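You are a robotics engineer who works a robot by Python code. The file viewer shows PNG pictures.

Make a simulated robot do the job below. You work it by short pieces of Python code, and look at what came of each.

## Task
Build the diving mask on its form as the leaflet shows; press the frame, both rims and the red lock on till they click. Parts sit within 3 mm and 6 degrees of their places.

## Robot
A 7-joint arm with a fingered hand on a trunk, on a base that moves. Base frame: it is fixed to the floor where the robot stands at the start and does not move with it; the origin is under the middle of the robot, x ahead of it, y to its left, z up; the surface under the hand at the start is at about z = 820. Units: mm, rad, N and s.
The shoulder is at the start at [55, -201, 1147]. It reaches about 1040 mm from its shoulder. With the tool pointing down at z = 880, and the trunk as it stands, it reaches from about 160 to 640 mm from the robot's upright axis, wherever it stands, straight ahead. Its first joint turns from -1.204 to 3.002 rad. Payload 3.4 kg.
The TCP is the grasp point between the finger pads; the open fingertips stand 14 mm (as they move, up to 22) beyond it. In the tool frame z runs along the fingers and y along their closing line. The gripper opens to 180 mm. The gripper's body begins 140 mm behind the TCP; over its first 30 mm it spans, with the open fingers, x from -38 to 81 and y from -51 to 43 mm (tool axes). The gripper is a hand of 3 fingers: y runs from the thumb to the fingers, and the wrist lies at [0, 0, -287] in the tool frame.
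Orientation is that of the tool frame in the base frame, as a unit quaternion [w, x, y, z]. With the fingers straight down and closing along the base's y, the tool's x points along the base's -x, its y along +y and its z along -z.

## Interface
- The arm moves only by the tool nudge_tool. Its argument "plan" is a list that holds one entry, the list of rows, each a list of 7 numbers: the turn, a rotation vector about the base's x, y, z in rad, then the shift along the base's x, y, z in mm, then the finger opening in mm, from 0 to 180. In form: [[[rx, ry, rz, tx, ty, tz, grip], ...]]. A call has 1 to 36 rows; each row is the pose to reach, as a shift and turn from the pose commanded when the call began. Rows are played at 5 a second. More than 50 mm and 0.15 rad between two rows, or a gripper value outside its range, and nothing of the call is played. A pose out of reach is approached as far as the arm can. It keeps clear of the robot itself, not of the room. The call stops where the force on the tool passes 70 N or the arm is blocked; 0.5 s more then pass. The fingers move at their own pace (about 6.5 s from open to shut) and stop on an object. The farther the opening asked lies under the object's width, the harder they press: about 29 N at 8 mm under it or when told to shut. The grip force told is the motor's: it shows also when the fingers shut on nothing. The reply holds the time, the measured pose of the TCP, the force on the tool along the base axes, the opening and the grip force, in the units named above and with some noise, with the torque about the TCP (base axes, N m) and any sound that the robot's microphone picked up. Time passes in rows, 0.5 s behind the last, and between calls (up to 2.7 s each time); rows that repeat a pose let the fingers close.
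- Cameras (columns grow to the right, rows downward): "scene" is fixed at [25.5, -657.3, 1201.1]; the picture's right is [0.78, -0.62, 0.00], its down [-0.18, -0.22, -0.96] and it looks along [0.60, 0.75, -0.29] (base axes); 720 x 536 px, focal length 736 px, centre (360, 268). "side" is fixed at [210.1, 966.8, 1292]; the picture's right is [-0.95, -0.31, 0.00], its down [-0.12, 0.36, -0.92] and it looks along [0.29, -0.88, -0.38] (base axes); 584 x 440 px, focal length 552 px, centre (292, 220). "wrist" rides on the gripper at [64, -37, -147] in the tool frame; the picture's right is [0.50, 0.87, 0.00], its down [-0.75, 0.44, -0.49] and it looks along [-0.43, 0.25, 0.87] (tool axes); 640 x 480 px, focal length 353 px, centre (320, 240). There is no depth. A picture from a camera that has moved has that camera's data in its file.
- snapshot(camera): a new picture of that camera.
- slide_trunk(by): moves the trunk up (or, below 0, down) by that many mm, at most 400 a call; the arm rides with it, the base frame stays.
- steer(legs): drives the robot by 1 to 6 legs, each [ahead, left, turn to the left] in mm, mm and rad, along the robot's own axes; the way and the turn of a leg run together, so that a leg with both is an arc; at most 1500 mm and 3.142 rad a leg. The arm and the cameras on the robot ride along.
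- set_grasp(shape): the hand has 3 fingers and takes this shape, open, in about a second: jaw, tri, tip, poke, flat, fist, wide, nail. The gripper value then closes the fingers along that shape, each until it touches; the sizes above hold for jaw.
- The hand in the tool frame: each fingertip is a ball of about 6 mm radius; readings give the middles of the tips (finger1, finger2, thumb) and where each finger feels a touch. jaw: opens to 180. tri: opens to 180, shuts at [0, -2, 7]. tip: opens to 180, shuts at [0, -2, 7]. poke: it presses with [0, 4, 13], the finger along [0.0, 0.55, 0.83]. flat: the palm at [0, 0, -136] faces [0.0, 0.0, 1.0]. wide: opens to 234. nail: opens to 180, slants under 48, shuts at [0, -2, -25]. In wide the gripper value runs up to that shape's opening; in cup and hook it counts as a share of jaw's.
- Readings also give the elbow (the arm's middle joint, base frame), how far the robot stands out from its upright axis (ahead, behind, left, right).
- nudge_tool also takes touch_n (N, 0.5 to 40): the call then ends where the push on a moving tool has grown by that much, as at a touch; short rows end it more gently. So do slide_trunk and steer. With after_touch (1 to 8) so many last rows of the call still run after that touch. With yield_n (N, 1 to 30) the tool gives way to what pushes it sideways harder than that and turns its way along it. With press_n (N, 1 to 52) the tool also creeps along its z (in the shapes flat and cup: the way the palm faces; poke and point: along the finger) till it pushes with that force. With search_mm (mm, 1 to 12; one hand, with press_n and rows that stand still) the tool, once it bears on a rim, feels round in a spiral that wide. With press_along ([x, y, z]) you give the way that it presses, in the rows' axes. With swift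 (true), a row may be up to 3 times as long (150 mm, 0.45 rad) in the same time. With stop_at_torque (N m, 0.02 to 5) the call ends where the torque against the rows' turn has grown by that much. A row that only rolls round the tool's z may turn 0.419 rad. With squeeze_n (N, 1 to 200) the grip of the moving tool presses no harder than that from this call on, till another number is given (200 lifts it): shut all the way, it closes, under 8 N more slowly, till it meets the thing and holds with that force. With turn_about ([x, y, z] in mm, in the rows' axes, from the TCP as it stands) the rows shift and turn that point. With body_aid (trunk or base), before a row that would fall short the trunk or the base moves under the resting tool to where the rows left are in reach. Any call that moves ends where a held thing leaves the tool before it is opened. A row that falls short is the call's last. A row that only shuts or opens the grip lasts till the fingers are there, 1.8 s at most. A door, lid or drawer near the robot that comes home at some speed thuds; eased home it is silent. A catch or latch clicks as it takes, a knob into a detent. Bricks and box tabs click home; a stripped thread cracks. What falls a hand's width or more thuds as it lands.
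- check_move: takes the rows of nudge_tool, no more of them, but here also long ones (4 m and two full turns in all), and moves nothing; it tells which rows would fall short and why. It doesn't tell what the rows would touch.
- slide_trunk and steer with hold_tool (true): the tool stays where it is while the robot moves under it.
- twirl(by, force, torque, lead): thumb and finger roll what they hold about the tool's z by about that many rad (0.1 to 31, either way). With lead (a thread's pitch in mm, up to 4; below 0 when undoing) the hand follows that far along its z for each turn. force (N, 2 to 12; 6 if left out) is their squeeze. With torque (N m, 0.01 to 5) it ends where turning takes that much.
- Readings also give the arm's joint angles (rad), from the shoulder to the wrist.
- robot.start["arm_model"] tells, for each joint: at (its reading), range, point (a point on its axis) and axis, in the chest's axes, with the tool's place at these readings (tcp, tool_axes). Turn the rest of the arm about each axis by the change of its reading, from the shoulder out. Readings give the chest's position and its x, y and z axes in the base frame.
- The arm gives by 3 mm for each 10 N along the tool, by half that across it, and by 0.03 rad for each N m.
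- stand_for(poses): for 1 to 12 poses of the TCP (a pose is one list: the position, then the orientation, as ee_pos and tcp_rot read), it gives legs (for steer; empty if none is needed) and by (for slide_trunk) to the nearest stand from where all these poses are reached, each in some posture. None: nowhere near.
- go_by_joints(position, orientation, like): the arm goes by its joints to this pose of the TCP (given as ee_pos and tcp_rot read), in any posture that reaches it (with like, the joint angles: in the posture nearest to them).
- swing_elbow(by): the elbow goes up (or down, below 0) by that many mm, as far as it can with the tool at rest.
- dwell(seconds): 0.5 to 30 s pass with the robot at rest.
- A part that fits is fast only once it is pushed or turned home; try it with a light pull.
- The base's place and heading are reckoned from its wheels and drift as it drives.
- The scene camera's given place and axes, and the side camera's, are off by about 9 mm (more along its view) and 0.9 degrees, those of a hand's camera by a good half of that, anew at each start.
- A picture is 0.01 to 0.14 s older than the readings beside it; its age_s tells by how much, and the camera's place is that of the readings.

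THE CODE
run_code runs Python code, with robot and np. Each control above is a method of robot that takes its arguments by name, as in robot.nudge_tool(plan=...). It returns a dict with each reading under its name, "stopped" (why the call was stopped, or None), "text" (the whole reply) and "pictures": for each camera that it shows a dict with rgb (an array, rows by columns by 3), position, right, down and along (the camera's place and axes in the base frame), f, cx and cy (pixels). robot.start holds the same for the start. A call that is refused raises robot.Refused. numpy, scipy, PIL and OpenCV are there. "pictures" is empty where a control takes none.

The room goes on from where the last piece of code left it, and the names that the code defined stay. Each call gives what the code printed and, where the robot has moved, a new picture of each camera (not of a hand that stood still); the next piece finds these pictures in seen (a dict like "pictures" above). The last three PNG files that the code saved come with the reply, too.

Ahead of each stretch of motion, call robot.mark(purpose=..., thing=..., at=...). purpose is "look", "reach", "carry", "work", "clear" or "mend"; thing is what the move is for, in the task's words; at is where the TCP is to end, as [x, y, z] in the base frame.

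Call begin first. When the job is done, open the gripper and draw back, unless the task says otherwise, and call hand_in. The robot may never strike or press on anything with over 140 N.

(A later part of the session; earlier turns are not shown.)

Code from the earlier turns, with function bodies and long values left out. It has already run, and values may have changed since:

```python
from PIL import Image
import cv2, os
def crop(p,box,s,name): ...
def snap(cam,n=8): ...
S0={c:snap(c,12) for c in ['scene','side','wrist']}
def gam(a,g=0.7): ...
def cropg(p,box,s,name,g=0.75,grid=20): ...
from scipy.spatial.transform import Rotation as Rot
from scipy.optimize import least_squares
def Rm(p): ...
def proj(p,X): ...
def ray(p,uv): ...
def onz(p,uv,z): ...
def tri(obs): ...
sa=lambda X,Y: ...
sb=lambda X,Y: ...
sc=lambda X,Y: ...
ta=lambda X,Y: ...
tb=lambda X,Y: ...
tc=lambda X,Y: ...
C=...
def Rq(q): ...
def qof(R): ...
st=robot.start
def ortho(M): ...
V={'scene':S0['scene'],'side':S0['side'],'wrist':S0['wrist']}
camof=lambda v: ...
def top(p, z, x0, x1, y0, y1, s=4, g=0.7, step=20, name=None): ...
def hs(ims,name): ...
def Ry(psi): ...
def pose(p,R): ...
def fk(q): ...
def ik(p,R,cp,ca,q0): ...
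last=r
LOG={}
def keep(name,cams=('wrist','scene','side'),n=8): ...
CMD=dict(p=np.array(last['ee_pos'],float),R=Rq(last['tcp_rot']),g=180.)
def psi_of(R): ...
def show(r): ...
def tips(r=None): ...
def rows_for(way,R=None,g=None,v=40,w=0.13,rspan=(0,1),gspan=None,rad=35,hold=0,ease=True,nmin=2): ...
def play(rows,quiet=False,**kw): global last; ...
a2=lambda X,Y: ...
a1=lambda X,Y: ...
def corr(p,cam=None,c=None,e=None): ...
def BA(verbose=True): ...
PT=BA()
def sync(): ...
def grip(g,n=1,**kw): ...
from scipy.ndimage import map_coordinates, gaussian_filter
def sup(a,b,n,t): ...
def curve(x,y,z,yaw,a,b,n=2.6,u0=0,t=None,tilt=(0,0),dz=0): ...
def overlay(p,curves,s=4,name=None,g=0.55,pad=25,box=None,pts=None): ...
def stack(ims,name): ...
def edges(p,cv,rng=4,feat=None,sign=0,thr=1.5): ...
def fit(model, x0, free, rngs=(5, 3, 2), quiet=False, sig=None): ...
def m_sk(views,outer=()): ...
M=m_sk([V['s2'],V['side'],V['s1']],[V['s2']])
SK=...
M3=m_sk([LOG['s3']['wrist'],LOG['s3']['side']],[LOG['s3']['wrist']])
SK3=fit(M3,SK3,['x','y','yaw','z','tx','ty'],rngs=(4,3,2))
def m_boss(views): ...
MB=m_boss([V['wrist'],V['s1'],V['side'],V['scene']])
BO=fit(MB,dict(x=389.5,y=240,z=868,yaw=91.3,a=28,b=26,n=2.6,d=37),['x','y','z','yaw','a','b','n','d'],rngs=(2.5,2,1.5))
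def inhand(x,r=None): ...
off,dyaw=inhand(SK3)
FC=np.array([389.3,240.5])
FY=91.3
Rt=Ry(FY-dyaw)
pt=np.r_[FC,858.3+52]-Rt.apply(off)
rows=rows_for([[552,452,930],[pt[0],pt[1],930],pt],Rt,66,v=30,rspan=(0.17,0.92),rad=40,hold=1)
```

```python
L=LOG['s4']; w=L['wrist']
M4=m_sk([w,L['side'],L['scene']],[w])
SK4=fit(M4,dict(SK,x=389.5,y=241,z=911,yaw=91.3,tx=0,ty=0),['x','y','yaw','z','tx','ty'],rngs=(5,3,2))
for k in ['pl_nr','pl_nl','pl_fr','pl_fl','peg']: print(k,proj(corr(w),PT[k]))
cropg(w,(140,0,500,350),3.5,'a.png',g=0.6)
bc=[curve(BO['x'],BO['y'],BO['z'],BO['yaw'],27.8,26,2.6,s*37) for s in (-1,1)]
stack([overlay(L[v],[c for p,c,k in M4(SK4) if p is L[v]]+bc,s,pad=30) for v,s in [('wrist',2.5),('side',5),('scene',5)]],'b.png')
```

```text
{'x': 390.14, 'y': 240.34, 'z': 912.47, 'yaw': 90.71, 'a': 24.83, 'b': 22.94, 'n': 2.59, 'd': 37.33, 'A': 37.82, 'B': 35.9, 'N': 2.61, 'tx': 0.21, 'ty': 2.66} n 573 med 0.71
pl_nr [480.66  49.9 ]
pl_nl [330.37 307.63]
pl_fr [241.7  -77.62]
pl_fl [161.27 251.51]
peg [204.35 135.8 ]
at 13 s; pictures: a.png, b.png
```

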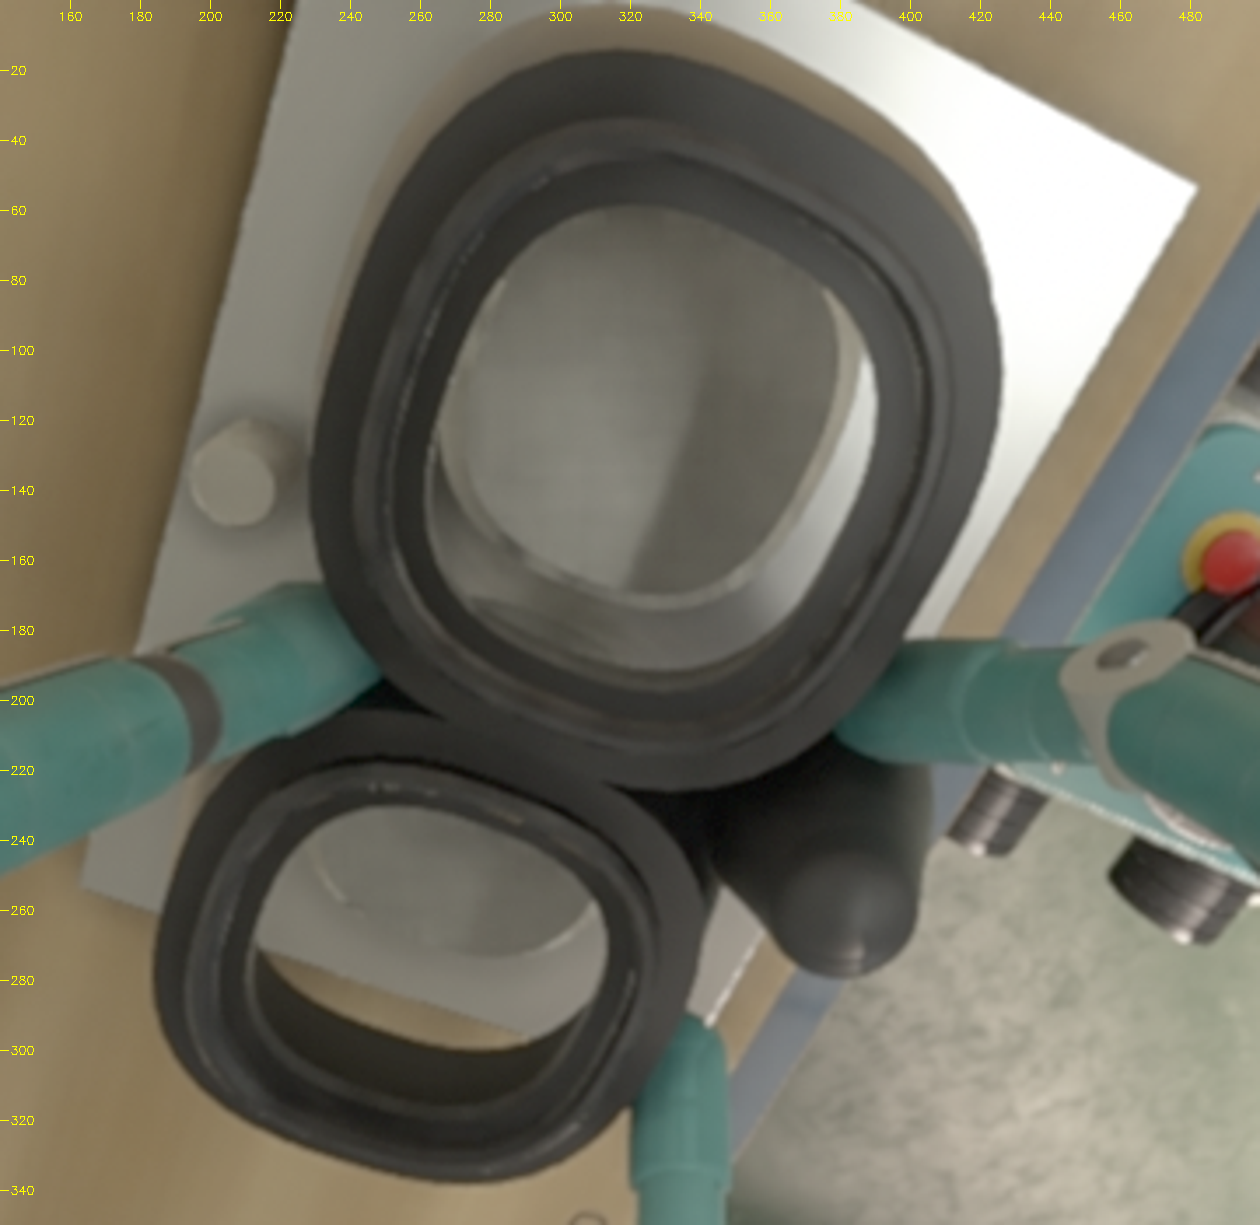

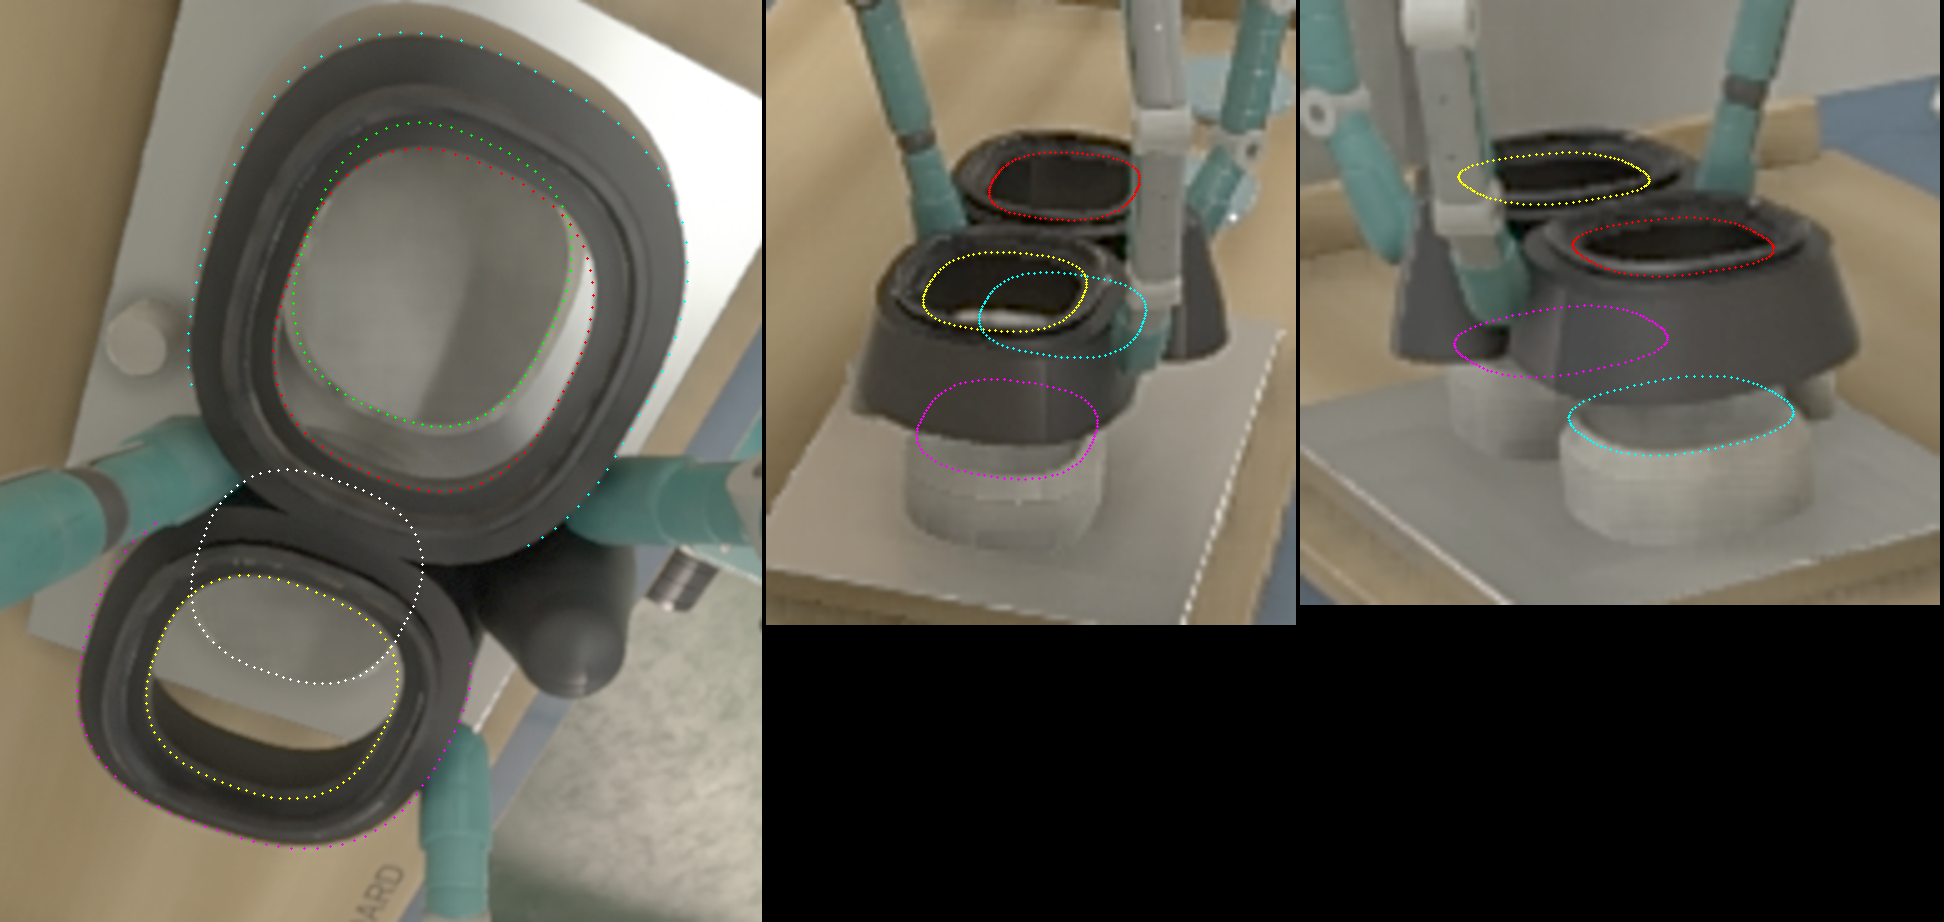

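```python
V['s4']=w; a4=lambda X,Y:(140+X/3.5,Y/3.5)
C['pl_nr']['s4']=a4(1198,186); C['pl_fl']['s4']=a4(80,887); C['peg']['s4']=a4(233,484)
PT=BA(False)
for k in ['pl_nr','pl_nl','pl_fr','pl_fl','peg','lens1','lens2','hole']: print(k,PT[k])
print(np.mean([PT[k] for k in ['pl_nr','pl_nl','pl_fr','pl_fl']],0))
SK=fit(M,SK,['x','y','z','yaw','a','b','n','d','A','B','N'],rngs=(2,1.5))
SK4=fit(M4,dict(SK,x=390,y=240.4,z=912,yaw=91,tx=0,ty=2),['x','y','yaw','z','tx','ty','A','B'],rngs=(4,3,2))
BO=fit(MB,BO,['x','y','z','yaw','a','b','n','d'],rngs=(2,1.5))
```

```text
scene [ 1.73 -4.42  4.14  0.33  6.11 -5.06] [3.3  3.45 3.55 3.31 3.26 3.09]
side [-1.2  -2.01 -6.51 -5.41  2.08 -3.09] [2.82 2.57 2.67 2.9  3.15 3.43]
wrist [-4.25 -4.99  2.27  3.39  2.49  2.32] [0.76 0.88 0.95 2.67 2.52 2.72]
wrist [-1.41  2.87 -0.16  0.22  0.5   1.29]
s1 [ 0.06  0.11  0.13  0.33 -0.39  0.01]
s2 [-0.   -0.06 -0.03 -0.21  0.05 -0.12]
s4 [ 0.14 -0.06 -0.03 -0.12 -0.25 -0.04]
pl_nr [325.75 144.15 842.66]
pl_nl [322.48 333.82 842.79]
pl_fr [455.45 147.77 842.73]
pl_fl [451.01 337.24 842.74]
peg [441.83 241.42 859.77]
lens1 [377.4   60.2  845.82]
lens2 [379.48 -40.23 845.8 ]
hole [599.23 144.63 843.04]
[388.67 240.75 842.73]
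{'x': 549.49, 'y': 436.71, 'z': 856.97, 'yaw': -2.11, 'a': 24.92, 'b': 22.96, 'n': 2.59, 'd': 37.39, 'A': 37.93, 'B': 35.94, 'N': 2.6} n 576 med 0.25
{'x': 390.7, 'y': 240.13, 'z': 912.63, 'yaw': 90.6, 'a': 24.92, 'b': 22.96, 'n': 2.59, 'd': 37.39, 'A': 38.1, 'B': 35.4, 'N': 2.6, 'tx': -0.24, 'ty': 4.09} n 579 med 0.49
{'x': 387.78, 'y': 240.69, 'z': 866.95, 'yaw': 91.23, 'a': 27.22, 'b': 26.43, 'n': 2.48, 'd': 36.87} n 528 med 0.24
at 13 s; pictures: none, as the robot has not moved
```

```python
def aim(x,tgt,yaw,level=1.0):
    # tool command that brings the fitted thing x to tgt, level
    dR=Rot.from_euler('z',yaw-x['yaw'],degrees=True)*Rot.from_rotvec(-level*np.radians([x.get('tx',0),x.get('ty',0),0]))
    c=np.array([x['x'],x['y'],x['z']]); e=np.array(last['ee_pos'])
    return CMD['p']+(np.array(tgt)+dR.apply(e-c)-e), dR*CMD['R']
p1,R1=aim(SK4,[388.2,240.7,900],91.25,0.8)
print(p1)
rows=rows_for([p1,p1+[0,0,-35]],R1,66,v=5,rspan=(0,0.28),rad=4,ease=False)
play(rows,touch_n=5); keep('s5');
```

```text
[368.29 245.07 894.38]
clock: 15.4
ee_pos: [366.8, 246.5, 883.3]
tcp_rot: [0.023, -0.676, 0.736, -0.015]
wrist_force: [-2.1, 0.3, -0.5]
wrist_torque: [0.0, 0.05, 0.02]
finger_gap: 72.6
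gripper_force: 10.0
fingertips: [[27.7, 16.8, 5.3], [-33.9, 23.1, 7.3], [-0.1, -46.8, 7.1]]
touch: [[27.6, 14.2, 9.9], [-36.5, 21.4, 10.7], [-2.1, -43.7, 7.6]]
joint angles: [1.752, 0.593, -1.56, 2.386, 1.585, -1.573, -1.262]
elbow: [330.4, -117.7, 1167.5]
joints allow a turn about the tool's z of: [4.189, -1.571]
chest position: [-22.1, 264.6, 1148.4]
stopped in row 8: the force on the tool changed by as much as was asked; the commanded pose now lies on the row's line, as far along as the tool got
psi 85.15 z axis [  54.    9. -998.] cmd [366.8 246.5 883.3] stopped: stopped in row 8: the force on the tool changed by as much as was asked; the commanded pose now lies on the row's line, as far along as the tool got
at 15 s; pictures: scene, wrist, side
```

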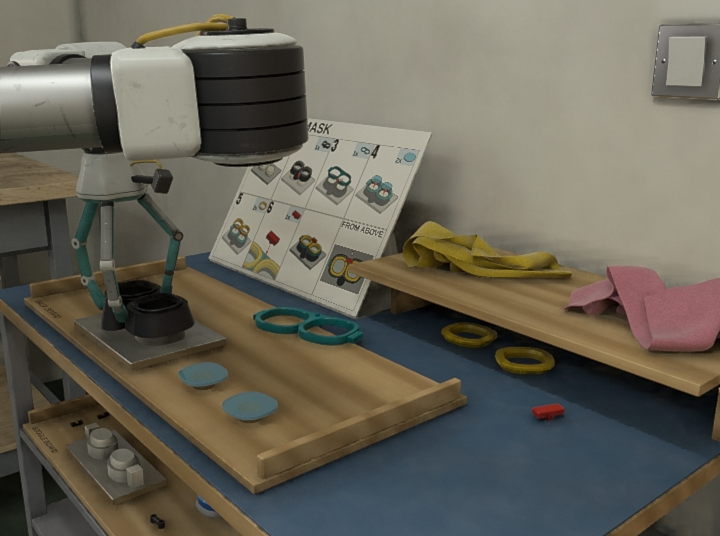

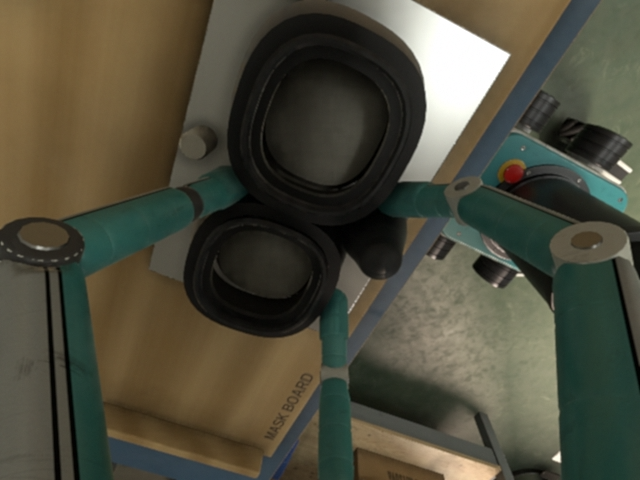

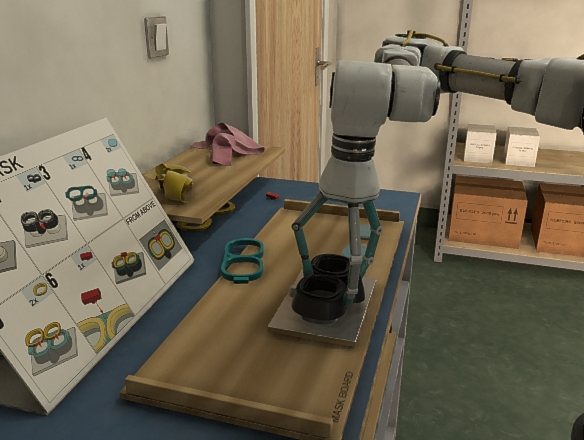

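```python
L=LOG['s5']; w=L['wrist']
M5=m_sk([w,L['side'],L['scene']],[w])
SK5=fit(M5,dict(SK4,x=387,y=241.5,z=887,yaw=91,tx=0,ty=1),['x','y','yaw','z','tx','ty'],rngs=(5,3,2))
bc=[curve(BO['x'],BO['y'],842.5,BO['yaw'],31,29,2.6,s*37.4) for s in (-1,1)]
stack([overlay(L[v],[c for p,c,k in M5(SK5) if p is L[v]]+bc,s,pad=30,g=.45) for v,s in [('wrist',2.5),('side',6),('scene',5)]],'b.png')
for k in ['pl_nr','pl_nl','pl_fr','pl_fl','peg']: print(k,proj(corr(w),PT[k]))
cropg(w,(140,0,520,350),3.5,'a.png',g=0.45)
```

```text
{'x': 388.36, 'y': 241.18, 'z': 886.8, 'yaw': 91.51, 'a': 24.92, 'b': 22.96, 'n': 2.59, 'd': 37.39, 'A': 38.1, 'B': 35.4, 'N': 2.6, 'tx': -1.05, 'ty': 3.22} n 537 med 0.62
pl_nr [513.36  48.03]
pl_nl [332.4  334.42]
pl_fr [ 236.03 -103.5 ]
pl_fl [147.59 266.7 ]
peg [190.99 141.21]
at 15 s; pictures: a.png
```

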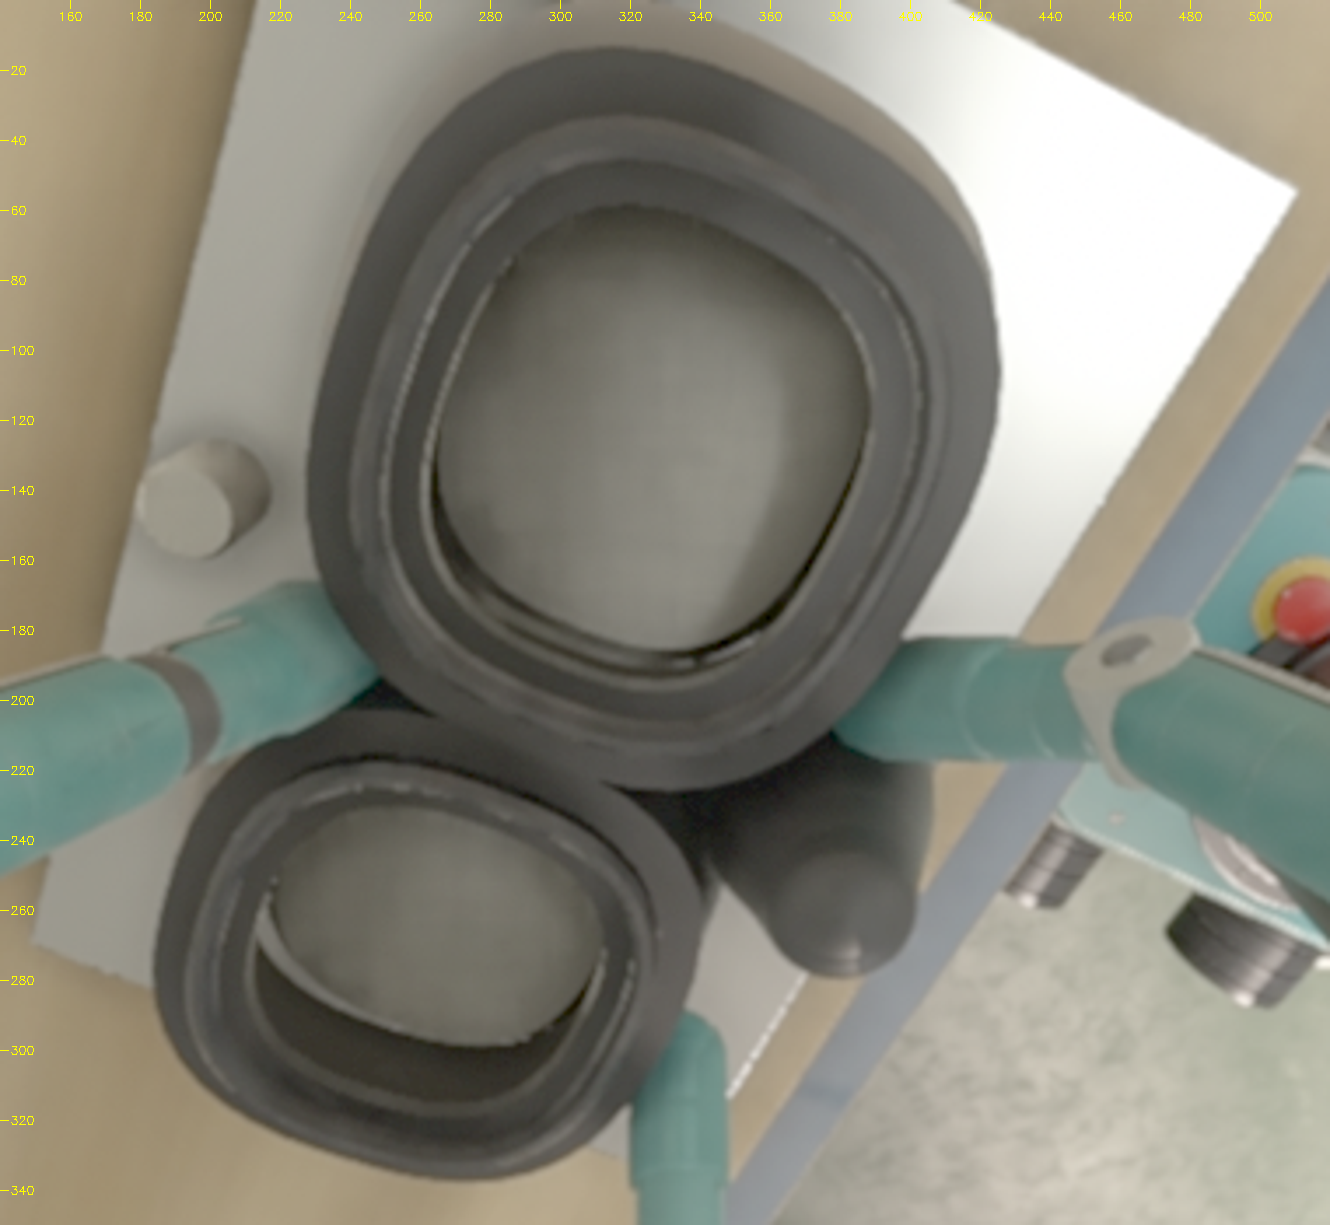

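View /workdir/runs/start0/b.png

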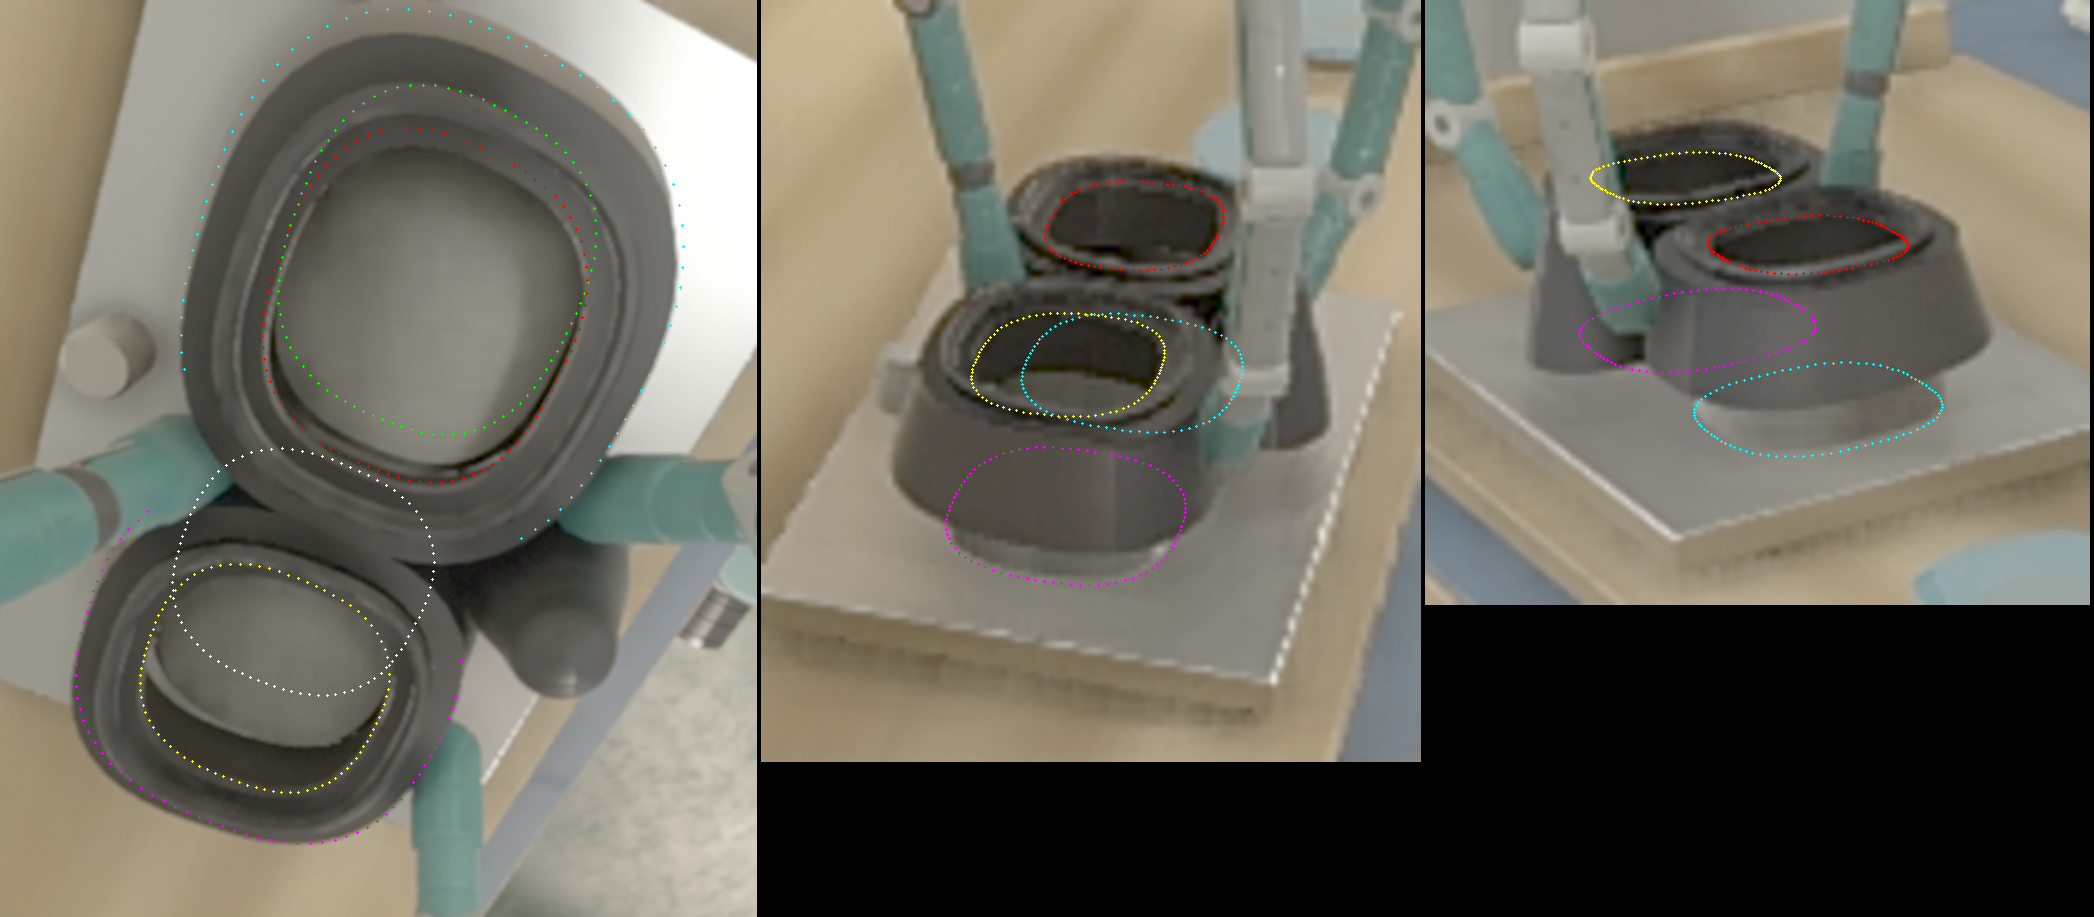

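```python
w2=snap('wrist'); print(w['position'],w2['position'],w['along'],w2['along'],np.abs(w2['rgb'].astype(float)-w['rgb']).mean())
print(np.round(w['along']*1e4),np.round(w2['along']*1e4))
def tool_from_cam(p):
    # tool pose from the wrist picture's given camera pose
    return None
for k in ['s1','s2','s3','s4','s5']:
    r_=LOG[k]['r']; p=LOG[k]['wrist']; R=Rq(r_['tcp_rot']); print(k,R.inv().apply(p['position']-r_['ee_pos']),np.round(R.inv().apply(p['along'])*1000,1),np.round(R.inv().apply(p['right'])*1000,1))
cropg(w2,(140,0,520,350),3.5,'a.png',g=0.45)
```

```text
[ 390.1  178.4 1029.6] [ 390.1  178.4 1029.6] [-0.16  0.45 -0.88] [-0.16  0.45 -0.88] 1.2008138020833334
[-1627.  4530. -8765.] [-1627.  4530. -8765.]
s1 [  65.03  -36.35 -146.31] [-427.9  245.9  869.8] [499.1 866.4   0.7]
s2 [  64.43  -36.86 -146.74] [-428.2  245.5  869.7] [500.3 865.8   1.8]
s3 [  65.02  -37.16 -146.52] [-427.1  246.9  869.9] [500.4 865.8  -0.1]
s4 [  66.01  -36.34 -147.04] [-427.6  245.9  869.9] [499.7 866.2   0.7]
s5 [  63.9   -36.76 -145.43] [-425.7  247.1  870.5] [500.7 865.6  -0.9]
at 15 s; pictures: a.png
```

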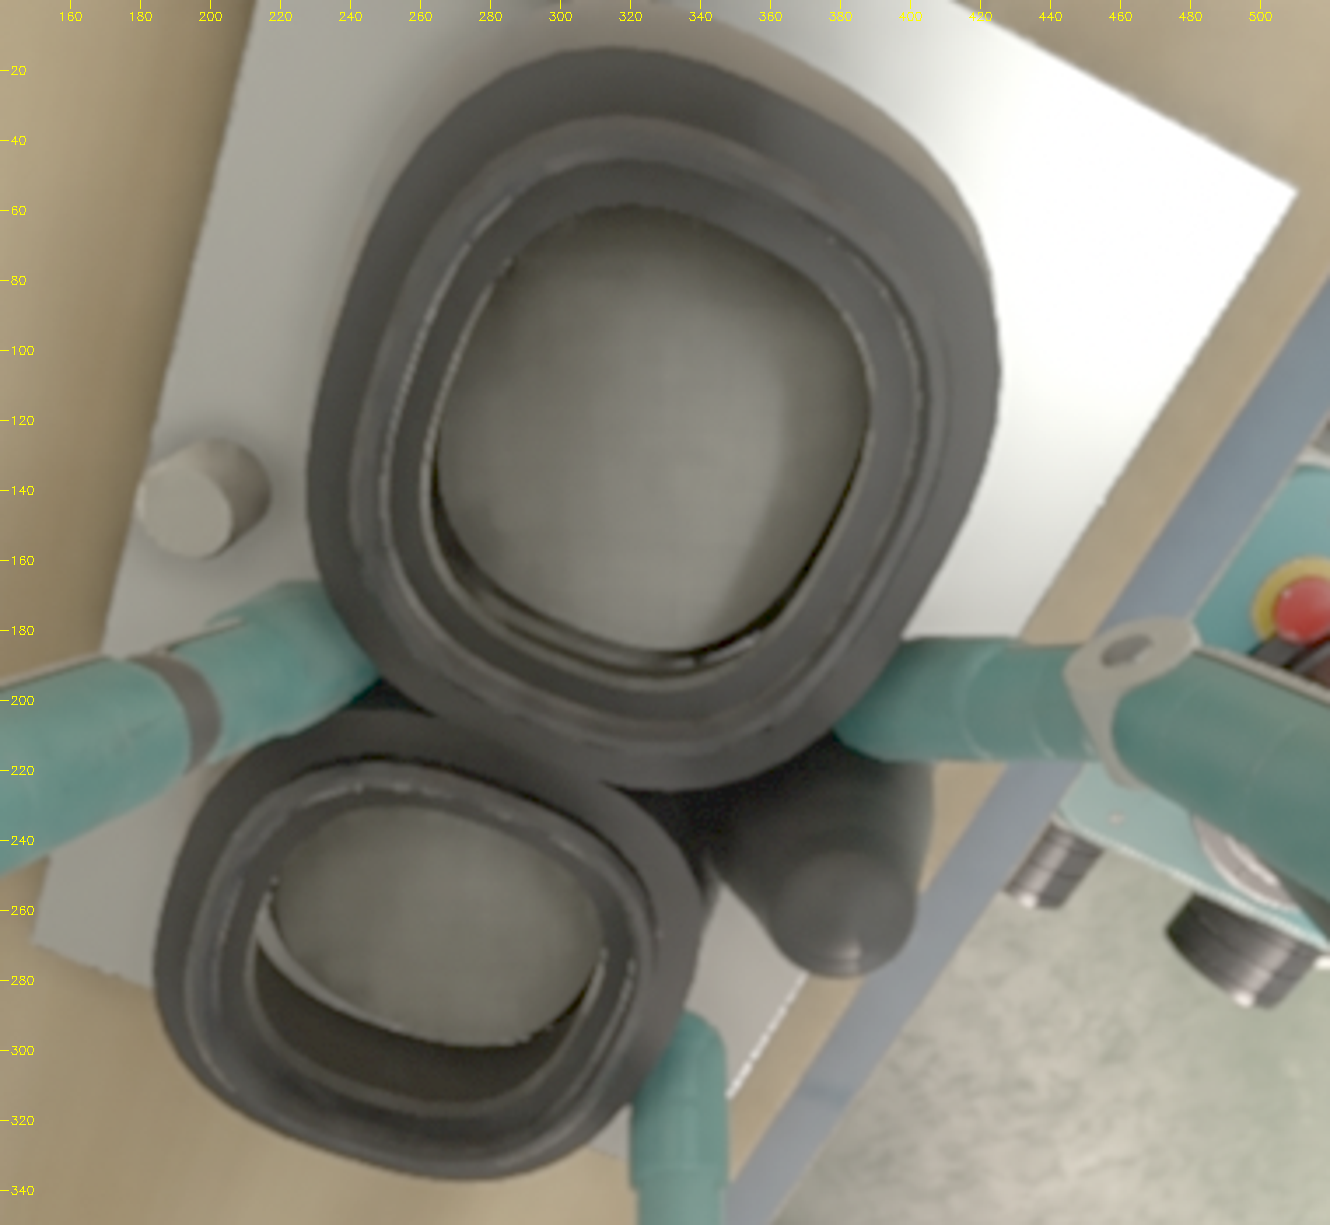

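```python
def locate(p,obs,sr=1.5,stt=3):
    def res(e): 
        q=corr(p,e=e); return np.concatenate([(proj(q,PT[k] if isinstance(k,str) else np.array(k))-uv)/.6 for k,uv in obs.items()]+[e/[stt,stt,stt,sr,sr,sr]])
    s=least_squares(res,np.zeros(6)); p['e']=s.x; print('e',s.x,'res',s.fun[:-6]*.6)
locate(w,dict(pl_nr=a4(1298,191),pl_fl=a4(30,942),peg=a4(185,508)))
SK5=fit(M5,dict(SK4,x=387,y=240.5,z=888,yaw=91,tx=0,ty=1),['x','y','yaw','z','tx','ty'],rngs=(8,5,3,2))
stack([overlay(L[v],[c for p,c,k in M5(SK5) if p is L[v]],s,pad=30,g=.45) for v,s in [('wrist',2),('side',5)]],'b.png')
```

```text
e [ 1.01 -2.07  1.04 -0.51  0.02  0.93] res [ 0.04 -0.32  0.38 -0.25 -0.33  0.49]
{'x': 388.62, 'y': 241.4, 'z': 886.76, 'yaw': 91.25, 'a': 24.92, 'b': 22.96, 'n': 2.59, 'd': 37.39, 'A': 38.1, 'B': 35.4, 'N': 2.6, 'tx': -0.79, 'ty': 1.17} n 563 med 0.57
at 15 s; pictures: b.png
```

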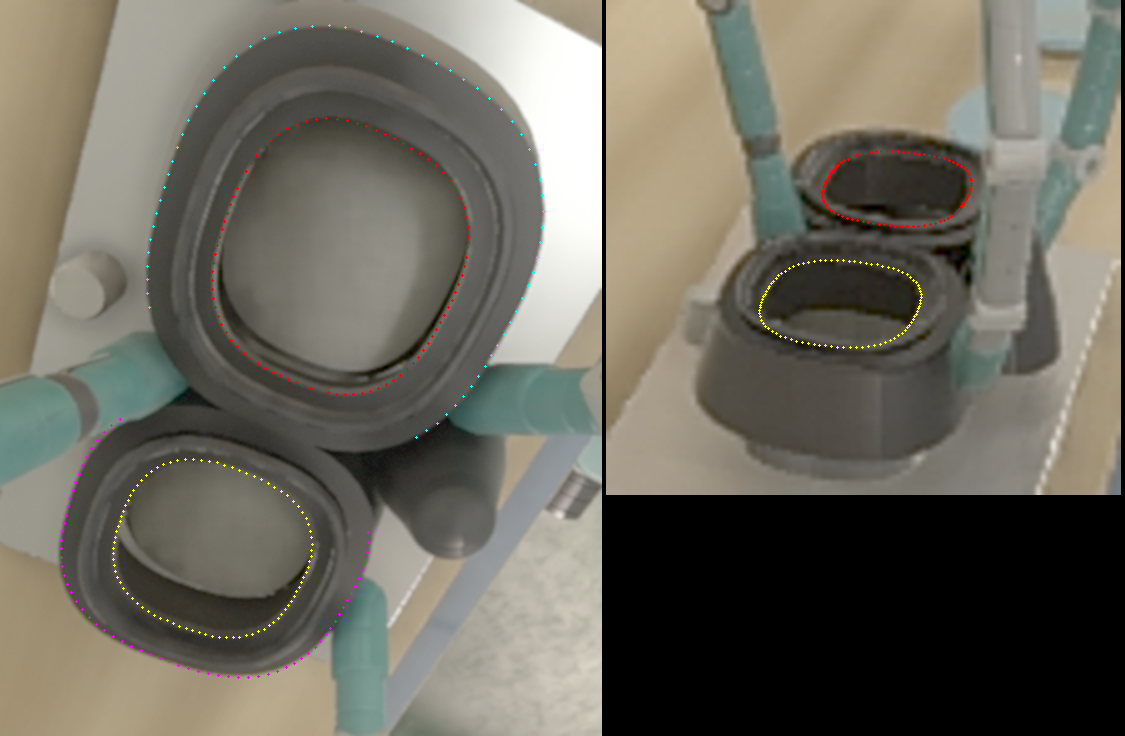

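```python
rows=[[0,0,0,-0.6,-0.5,-d,66] for d in (3,7,11,15,18,21,23,25)]
play(rows,touch_n=10); keep('s6');
```

```text
clock: 17.3
ee_pos: [366.5, 246.1, 868.3]
tcp_rot: [0.021, -0.676, 0.737, -0.014]
wrist_force: [-0.3, 0.0, 0.7]
wrist_torque: [-0.01, 0.1, 0.02]
finger_gap: 72.9
gripper_force: 9.8
fingertips: [[27.2, 16.5, 6.5], [-33.7, 24.2, 6.4], [-0.2, -47.2, 6.6]]
touch: [[28.2, 12.7, 10.6], [-36.3, 20.4, 10.6], [-0.9, -45.5, 8.6]]
joint angles: [1.723, 0.592, -1.581, 2.386, 1.543, -1.564, -1.26]
elbow: [331.7, -117.3, 1160.0]
joints allow a turn about the tool's z of: [4.189, -1.745]
chest position: [-23.7, 264.4, 1148.8]
stopped in row 7: the force on the tool changed by as much as was asked; the commanded pose now lies on the row's line, as far along as the tool got
psi 85.07 z axis [  50.    8. -999.] cmd [366.5 246.1 868.3] stopped: stopped in row 7: the force on the tool changed by as much as was asked; the commanded pose now lies on the row's line, as far along as the tool got
at 17 s; pictures: scene, wrist, side
```

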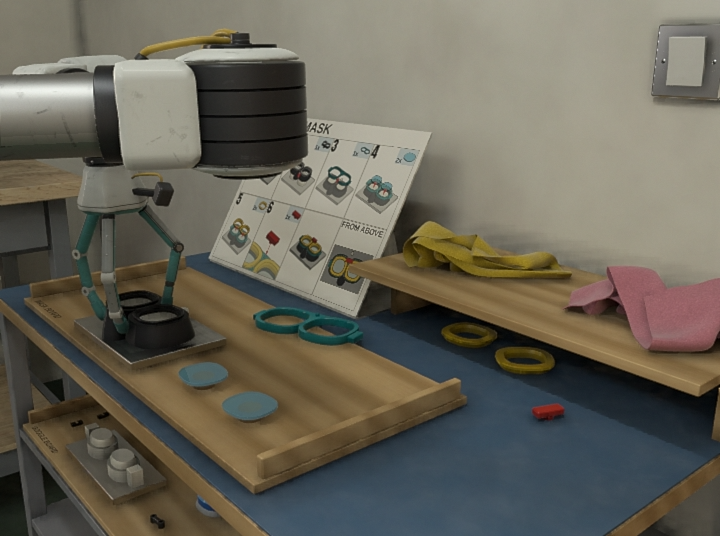

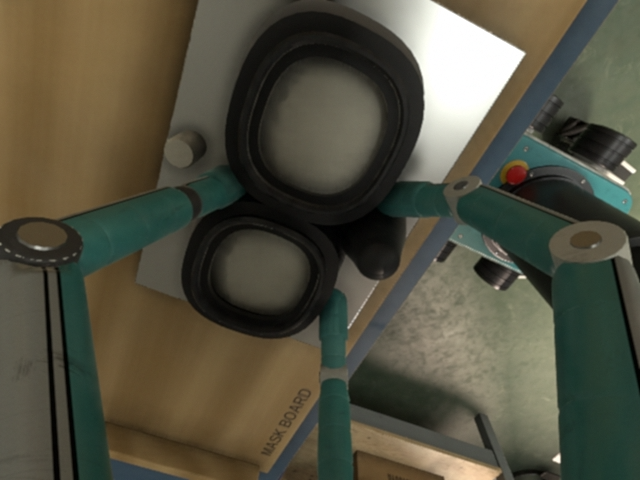

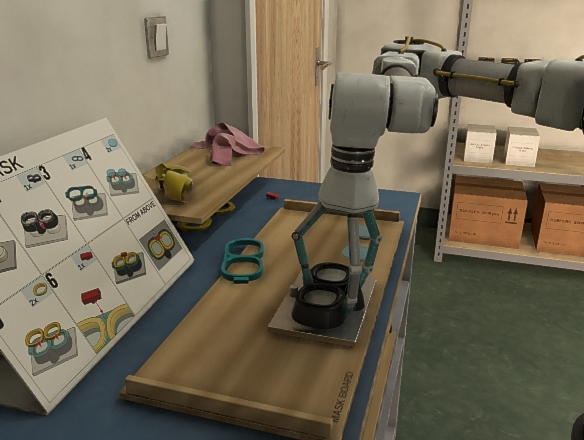

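```python
def onfinger(p,r_,k,uvs):
    R=Rq(r_['tcp_rot']); e=np.array(r_['ee_pos']); a=np.radians([30,150,270][k]); rad=R.apply([np.cos(a),np.sin(a),0]); zz=R.apply([0,0,1]); n=np.cross(rad,zz)
    q=corr(p); d=ray(q,uvs); X=q['position']+d*(((e-q['position'])@n)/(d@n))[:,None]
    return np.c_[(X-e)@rad,(X-e)@zz]
for p,r_,uv in [(S0['side'],st,[(252,0),(232,27.5),(223.5,60.3),(221.6,83.6)]),(LOG['s2']['side'],LOG['s2']['r'],[(118,216),(88.3,265.6),(94.5,303),(112.5,324.4)])]:
    J=onfinger(p,r_,1,uv); D=np.diff(J,axis=0); print(J.ravel(),np.linalg.norm(D,axis=1),np.degrees(np.arctan2(D[:,0],D[:,1])))
teal=lambda a:(a[...,1]-a[...,0])/(a.sum(-1)+20)*300-np.maximum(0,a[...,2]-a[...,1])/(a.sum(-1)+20)*300
def m_fr(views,**kw):
    def f(x):
        tl=(x.get('tx',0),x.get('ty',0)); L=[]
        for p in views:
            cam=corr(p)['position']
            for s in (-1,1):
                # silhouettes: top edge or bottom edge, by the side that faces the camera
                for (a,b,t,inner) in [(x['a'],x['b'],np.arange(0,360,4.),1),(x['A'],x['B'],(np.arange(25,135,4.) if s>0 else np.arange(45,155,4.)),0),(x['A'],x['B'],(np.arange(275,335,4.) if s>0 else np.arange(205,265,4.)),0)]:
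                    ct=curve(x['x'],x['y'],x['z'],x['yaw'],a,b,2.6,s*x['d'],t=t,tilt=tl); cb=curve(x['x'],x['y'],x['z'],x['yaw'],a,b,2.6,s*x['d'],t=t,tilt=tl,dz=-x['h'])
                    T=np.gradient(ct,axis=0); N=np.c_[T[:,1],-T[:,0]]; face=((cam[:2]-ct[:,:2])*N).sum(1)>0
                    usebot=(~face) if inner else face
                    L.append((p,np.where(usebot[:,None],cb,ct),dict(feat=teal,sign=1 if inner else -1,thr=3)))
        return L
    return f
MF=m_fr([V['wrist'],V['s1'],V['side'],V['scene']])
FR=fit(MF,dict(x=574,y=136,z=843,yaw=110,a=32.5,b=30.5,A=38.5,B=36.5,d=37.4,h=10),['x','y','z','yaw','a','b','A','B','d','h'],rngs=(4,3,2))
stack([overlay(V[v],[c for p,c,k in MF(FR) if p is V[v]],s,pad=10) for v,s in [('wrist',4),('side',6),('scene',4)]],'b.png')
cropg(V['side'],(210,230,275,292),14,'a.png',g=0.5,grid=10)
```

```text
[  43.18 -120.26   76.15  -79.83   91.84  -29.95   96.61    6.81] [52.16 52.29 37.08] [39.2  17.47  7.39]
[  35.65 -136.6    76.74  -76.05   76.49  -24.82   59.28    7.85] [73.18 51.23 36.93] [ 34.16  -0.27 -27.79]
{'x': 573.65, 'y': 135.53, 'z': 840.27, 'yaw': 110.05, 'a': 33.0, 'b': 30.22, 'A': 38.23, 'B': 36.43, 'd': 37.05, 'h': 7.67} n 919 med 0.37
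at 17 s; pictures: b.png, a.png
```

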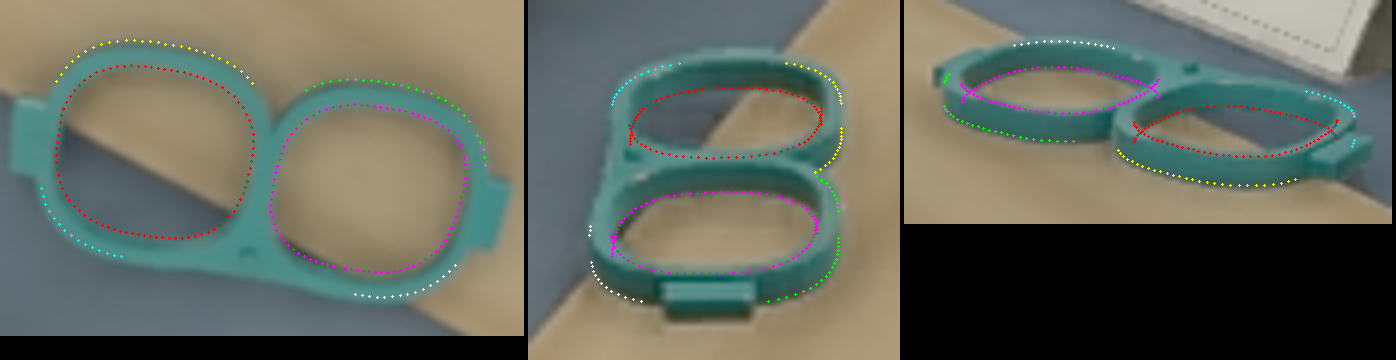

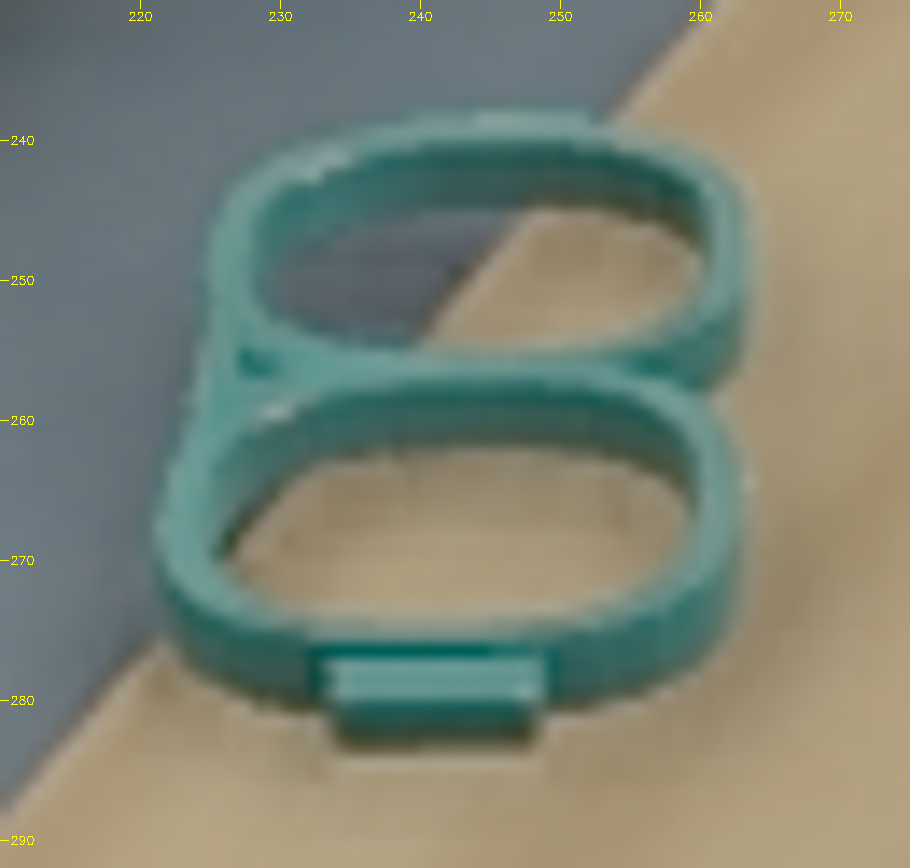

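```python
robot.mark(purpose='clear',thing='black mask skirt',at=[366,246,925])
play([[0,0,0,0,0,-2,66],[0,0,0,0,0,-3,80],[0,0,0,0,0,-3,100]],quiet=True); print(last['finger_gap'],last['wrist_force'],last['ee_pos'],last.get('touch'))
robot.mark(purpose='reach',thing='teal frame',at=[560.7,176.5,848])
p0=CMD['p'].copy()
rows=rows_for([p0+[0,0,68],[560.7,176.5,935],[560.7,176.5,872]],Ry(75),108,v=30,rspan=(0.12,0.85),rad=30,hold=1)
play(rows); keep('f1');
```

```text
100.5 [0.2, 0.3, -0.1] [367.5, 246.8, 865.0] None
clock: 22.2
ee_pos: [561.3, 177.5, 871.9]
tcp_rot: [0.004, -0.611, 0.792, 0.0]
wrist_force: [0.3, -0.2, 0.3]
wrist_torque: [-0.05, 0.0, -0.01]
finger_gap: 106.7
gripper_force: 0.1
fingertips: [[51.4, 29.6, 7.7], [-51.5, 30.7, 6.3], [-0.2, -60.4, 7.0]]
joint angles: [1.707, 0.578, -1.557, 1.777, 1.58, -1.587, -1.686]
elbow: [334.0, -112.0, 1153.6]
joints allow a turn about the tool's z of: [4.712, -1.222]
chest position: [-20.9, 264.4, 1148.0]
psi 75.30 z axis [    6.     5. -1000.] cmd [560.7 176.5 872. ] stopped: None
at 22 s; pictures: scene, wrist, side
```

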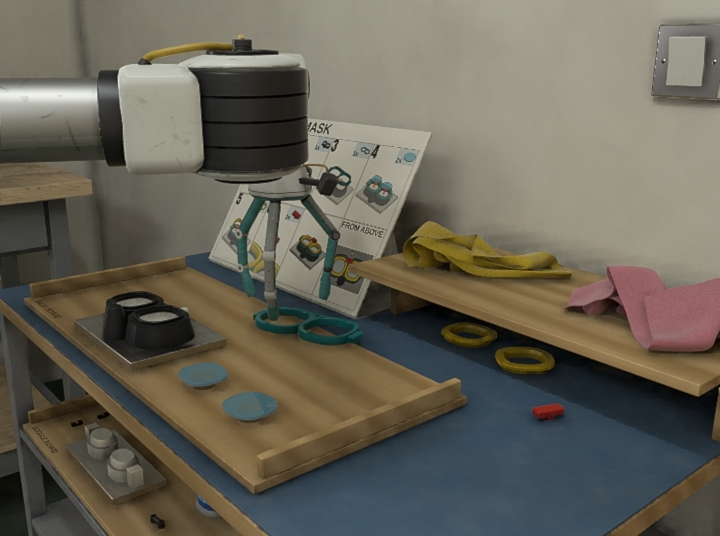

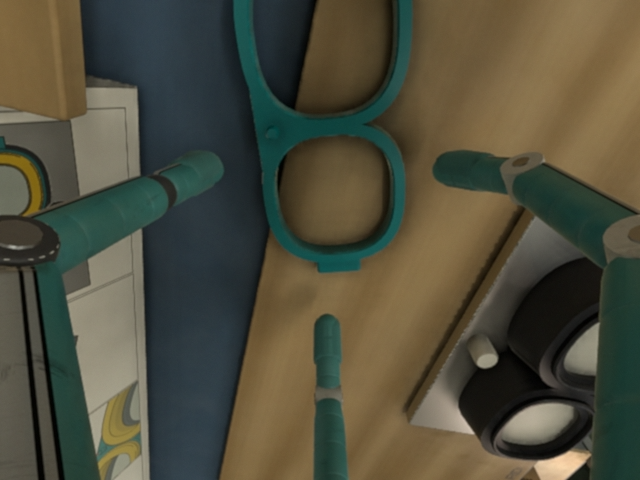

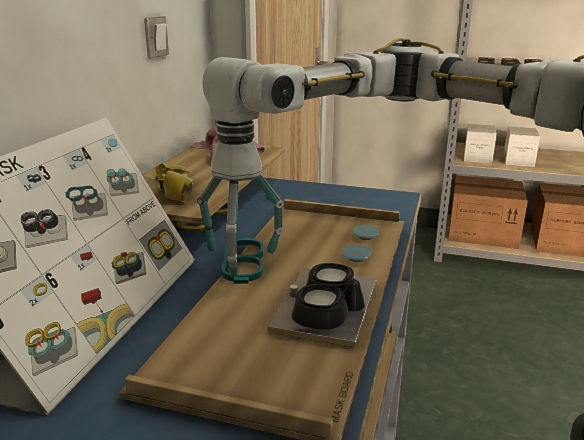

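```python
L=LOG['f1']; w=L['wrist']
MF1=m_fr([w])
FR1=fit(MF1,dict(FR,z=841.5,h=9,d=37.4),['x','y','yaw','a','b','A','B'],rngs=(6,3,2))
MS=m_sk([L['side'],L['scene'],w])
SKf=fit(MS,dict(SK,x=388.3,y=240.7,z=867.5,yaw=91.2,tx=0,ty=0),['x','y','yaw','z','tx','ty'],rngs=(3,2))
bot=[curve(388.3,240.7,842.7,91.25,42,40,2.6,s*37.4) for s in (-1,1)]
stack([overlay(L[v],[c for p,c,k in MS(SKf) if p is L[v]]+bot,s,pad=15,g=.45) for v,s in [('side',6),('scene',6)]],'a.png')
overlay(w,[c for p,c,k in MF1(FR1)],4,name='b.png',g=.45);
for k in ['pl_fl','peg','hole','shelfL','leafBR']: print(k,proj(corr(w),PT[k]))
cropg(w,(390,240,640,480),4,'c.png',g=0.45)
```

```text
code17:4: RuntimeWarning: invalid value encountered in power
  c,s=np.cos(t),np.sin(t); r=((np.abs(c)/a)**n+(np.abs(s)/b)**n)**(-1/n); return r*c,r*s
{'x': 572.42, 'y': 136.71, 'z': 841.5, 'yaw': 109.84, 'a': 32.92, 'b': 32.23, 'A': 38.41, 'B': 36.65, 'd': 37.4, 'h': 9.0} n 173 med 0.39
{'x': 390.06, 'y': 240.29, 'z': 868.97, 'yaw': 90.6, 'a': 24.92, 'b': 22.96, 'n': 2.59, 'd': 37.39, 'A': 37.93, 'B': 35.94, 'N': 2.6, 'tx': -0.5, 'ty': 1.33} n 395 med 0.38
pl_fl [407.8  423.27]
peg [487.29 359.76]
hole [270.23 128.2 ]
shelfL [ 63.39 114.17]
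leafBR [134.38  84.78]
at 22 s; pictures: a.png, b.png, c.png
```

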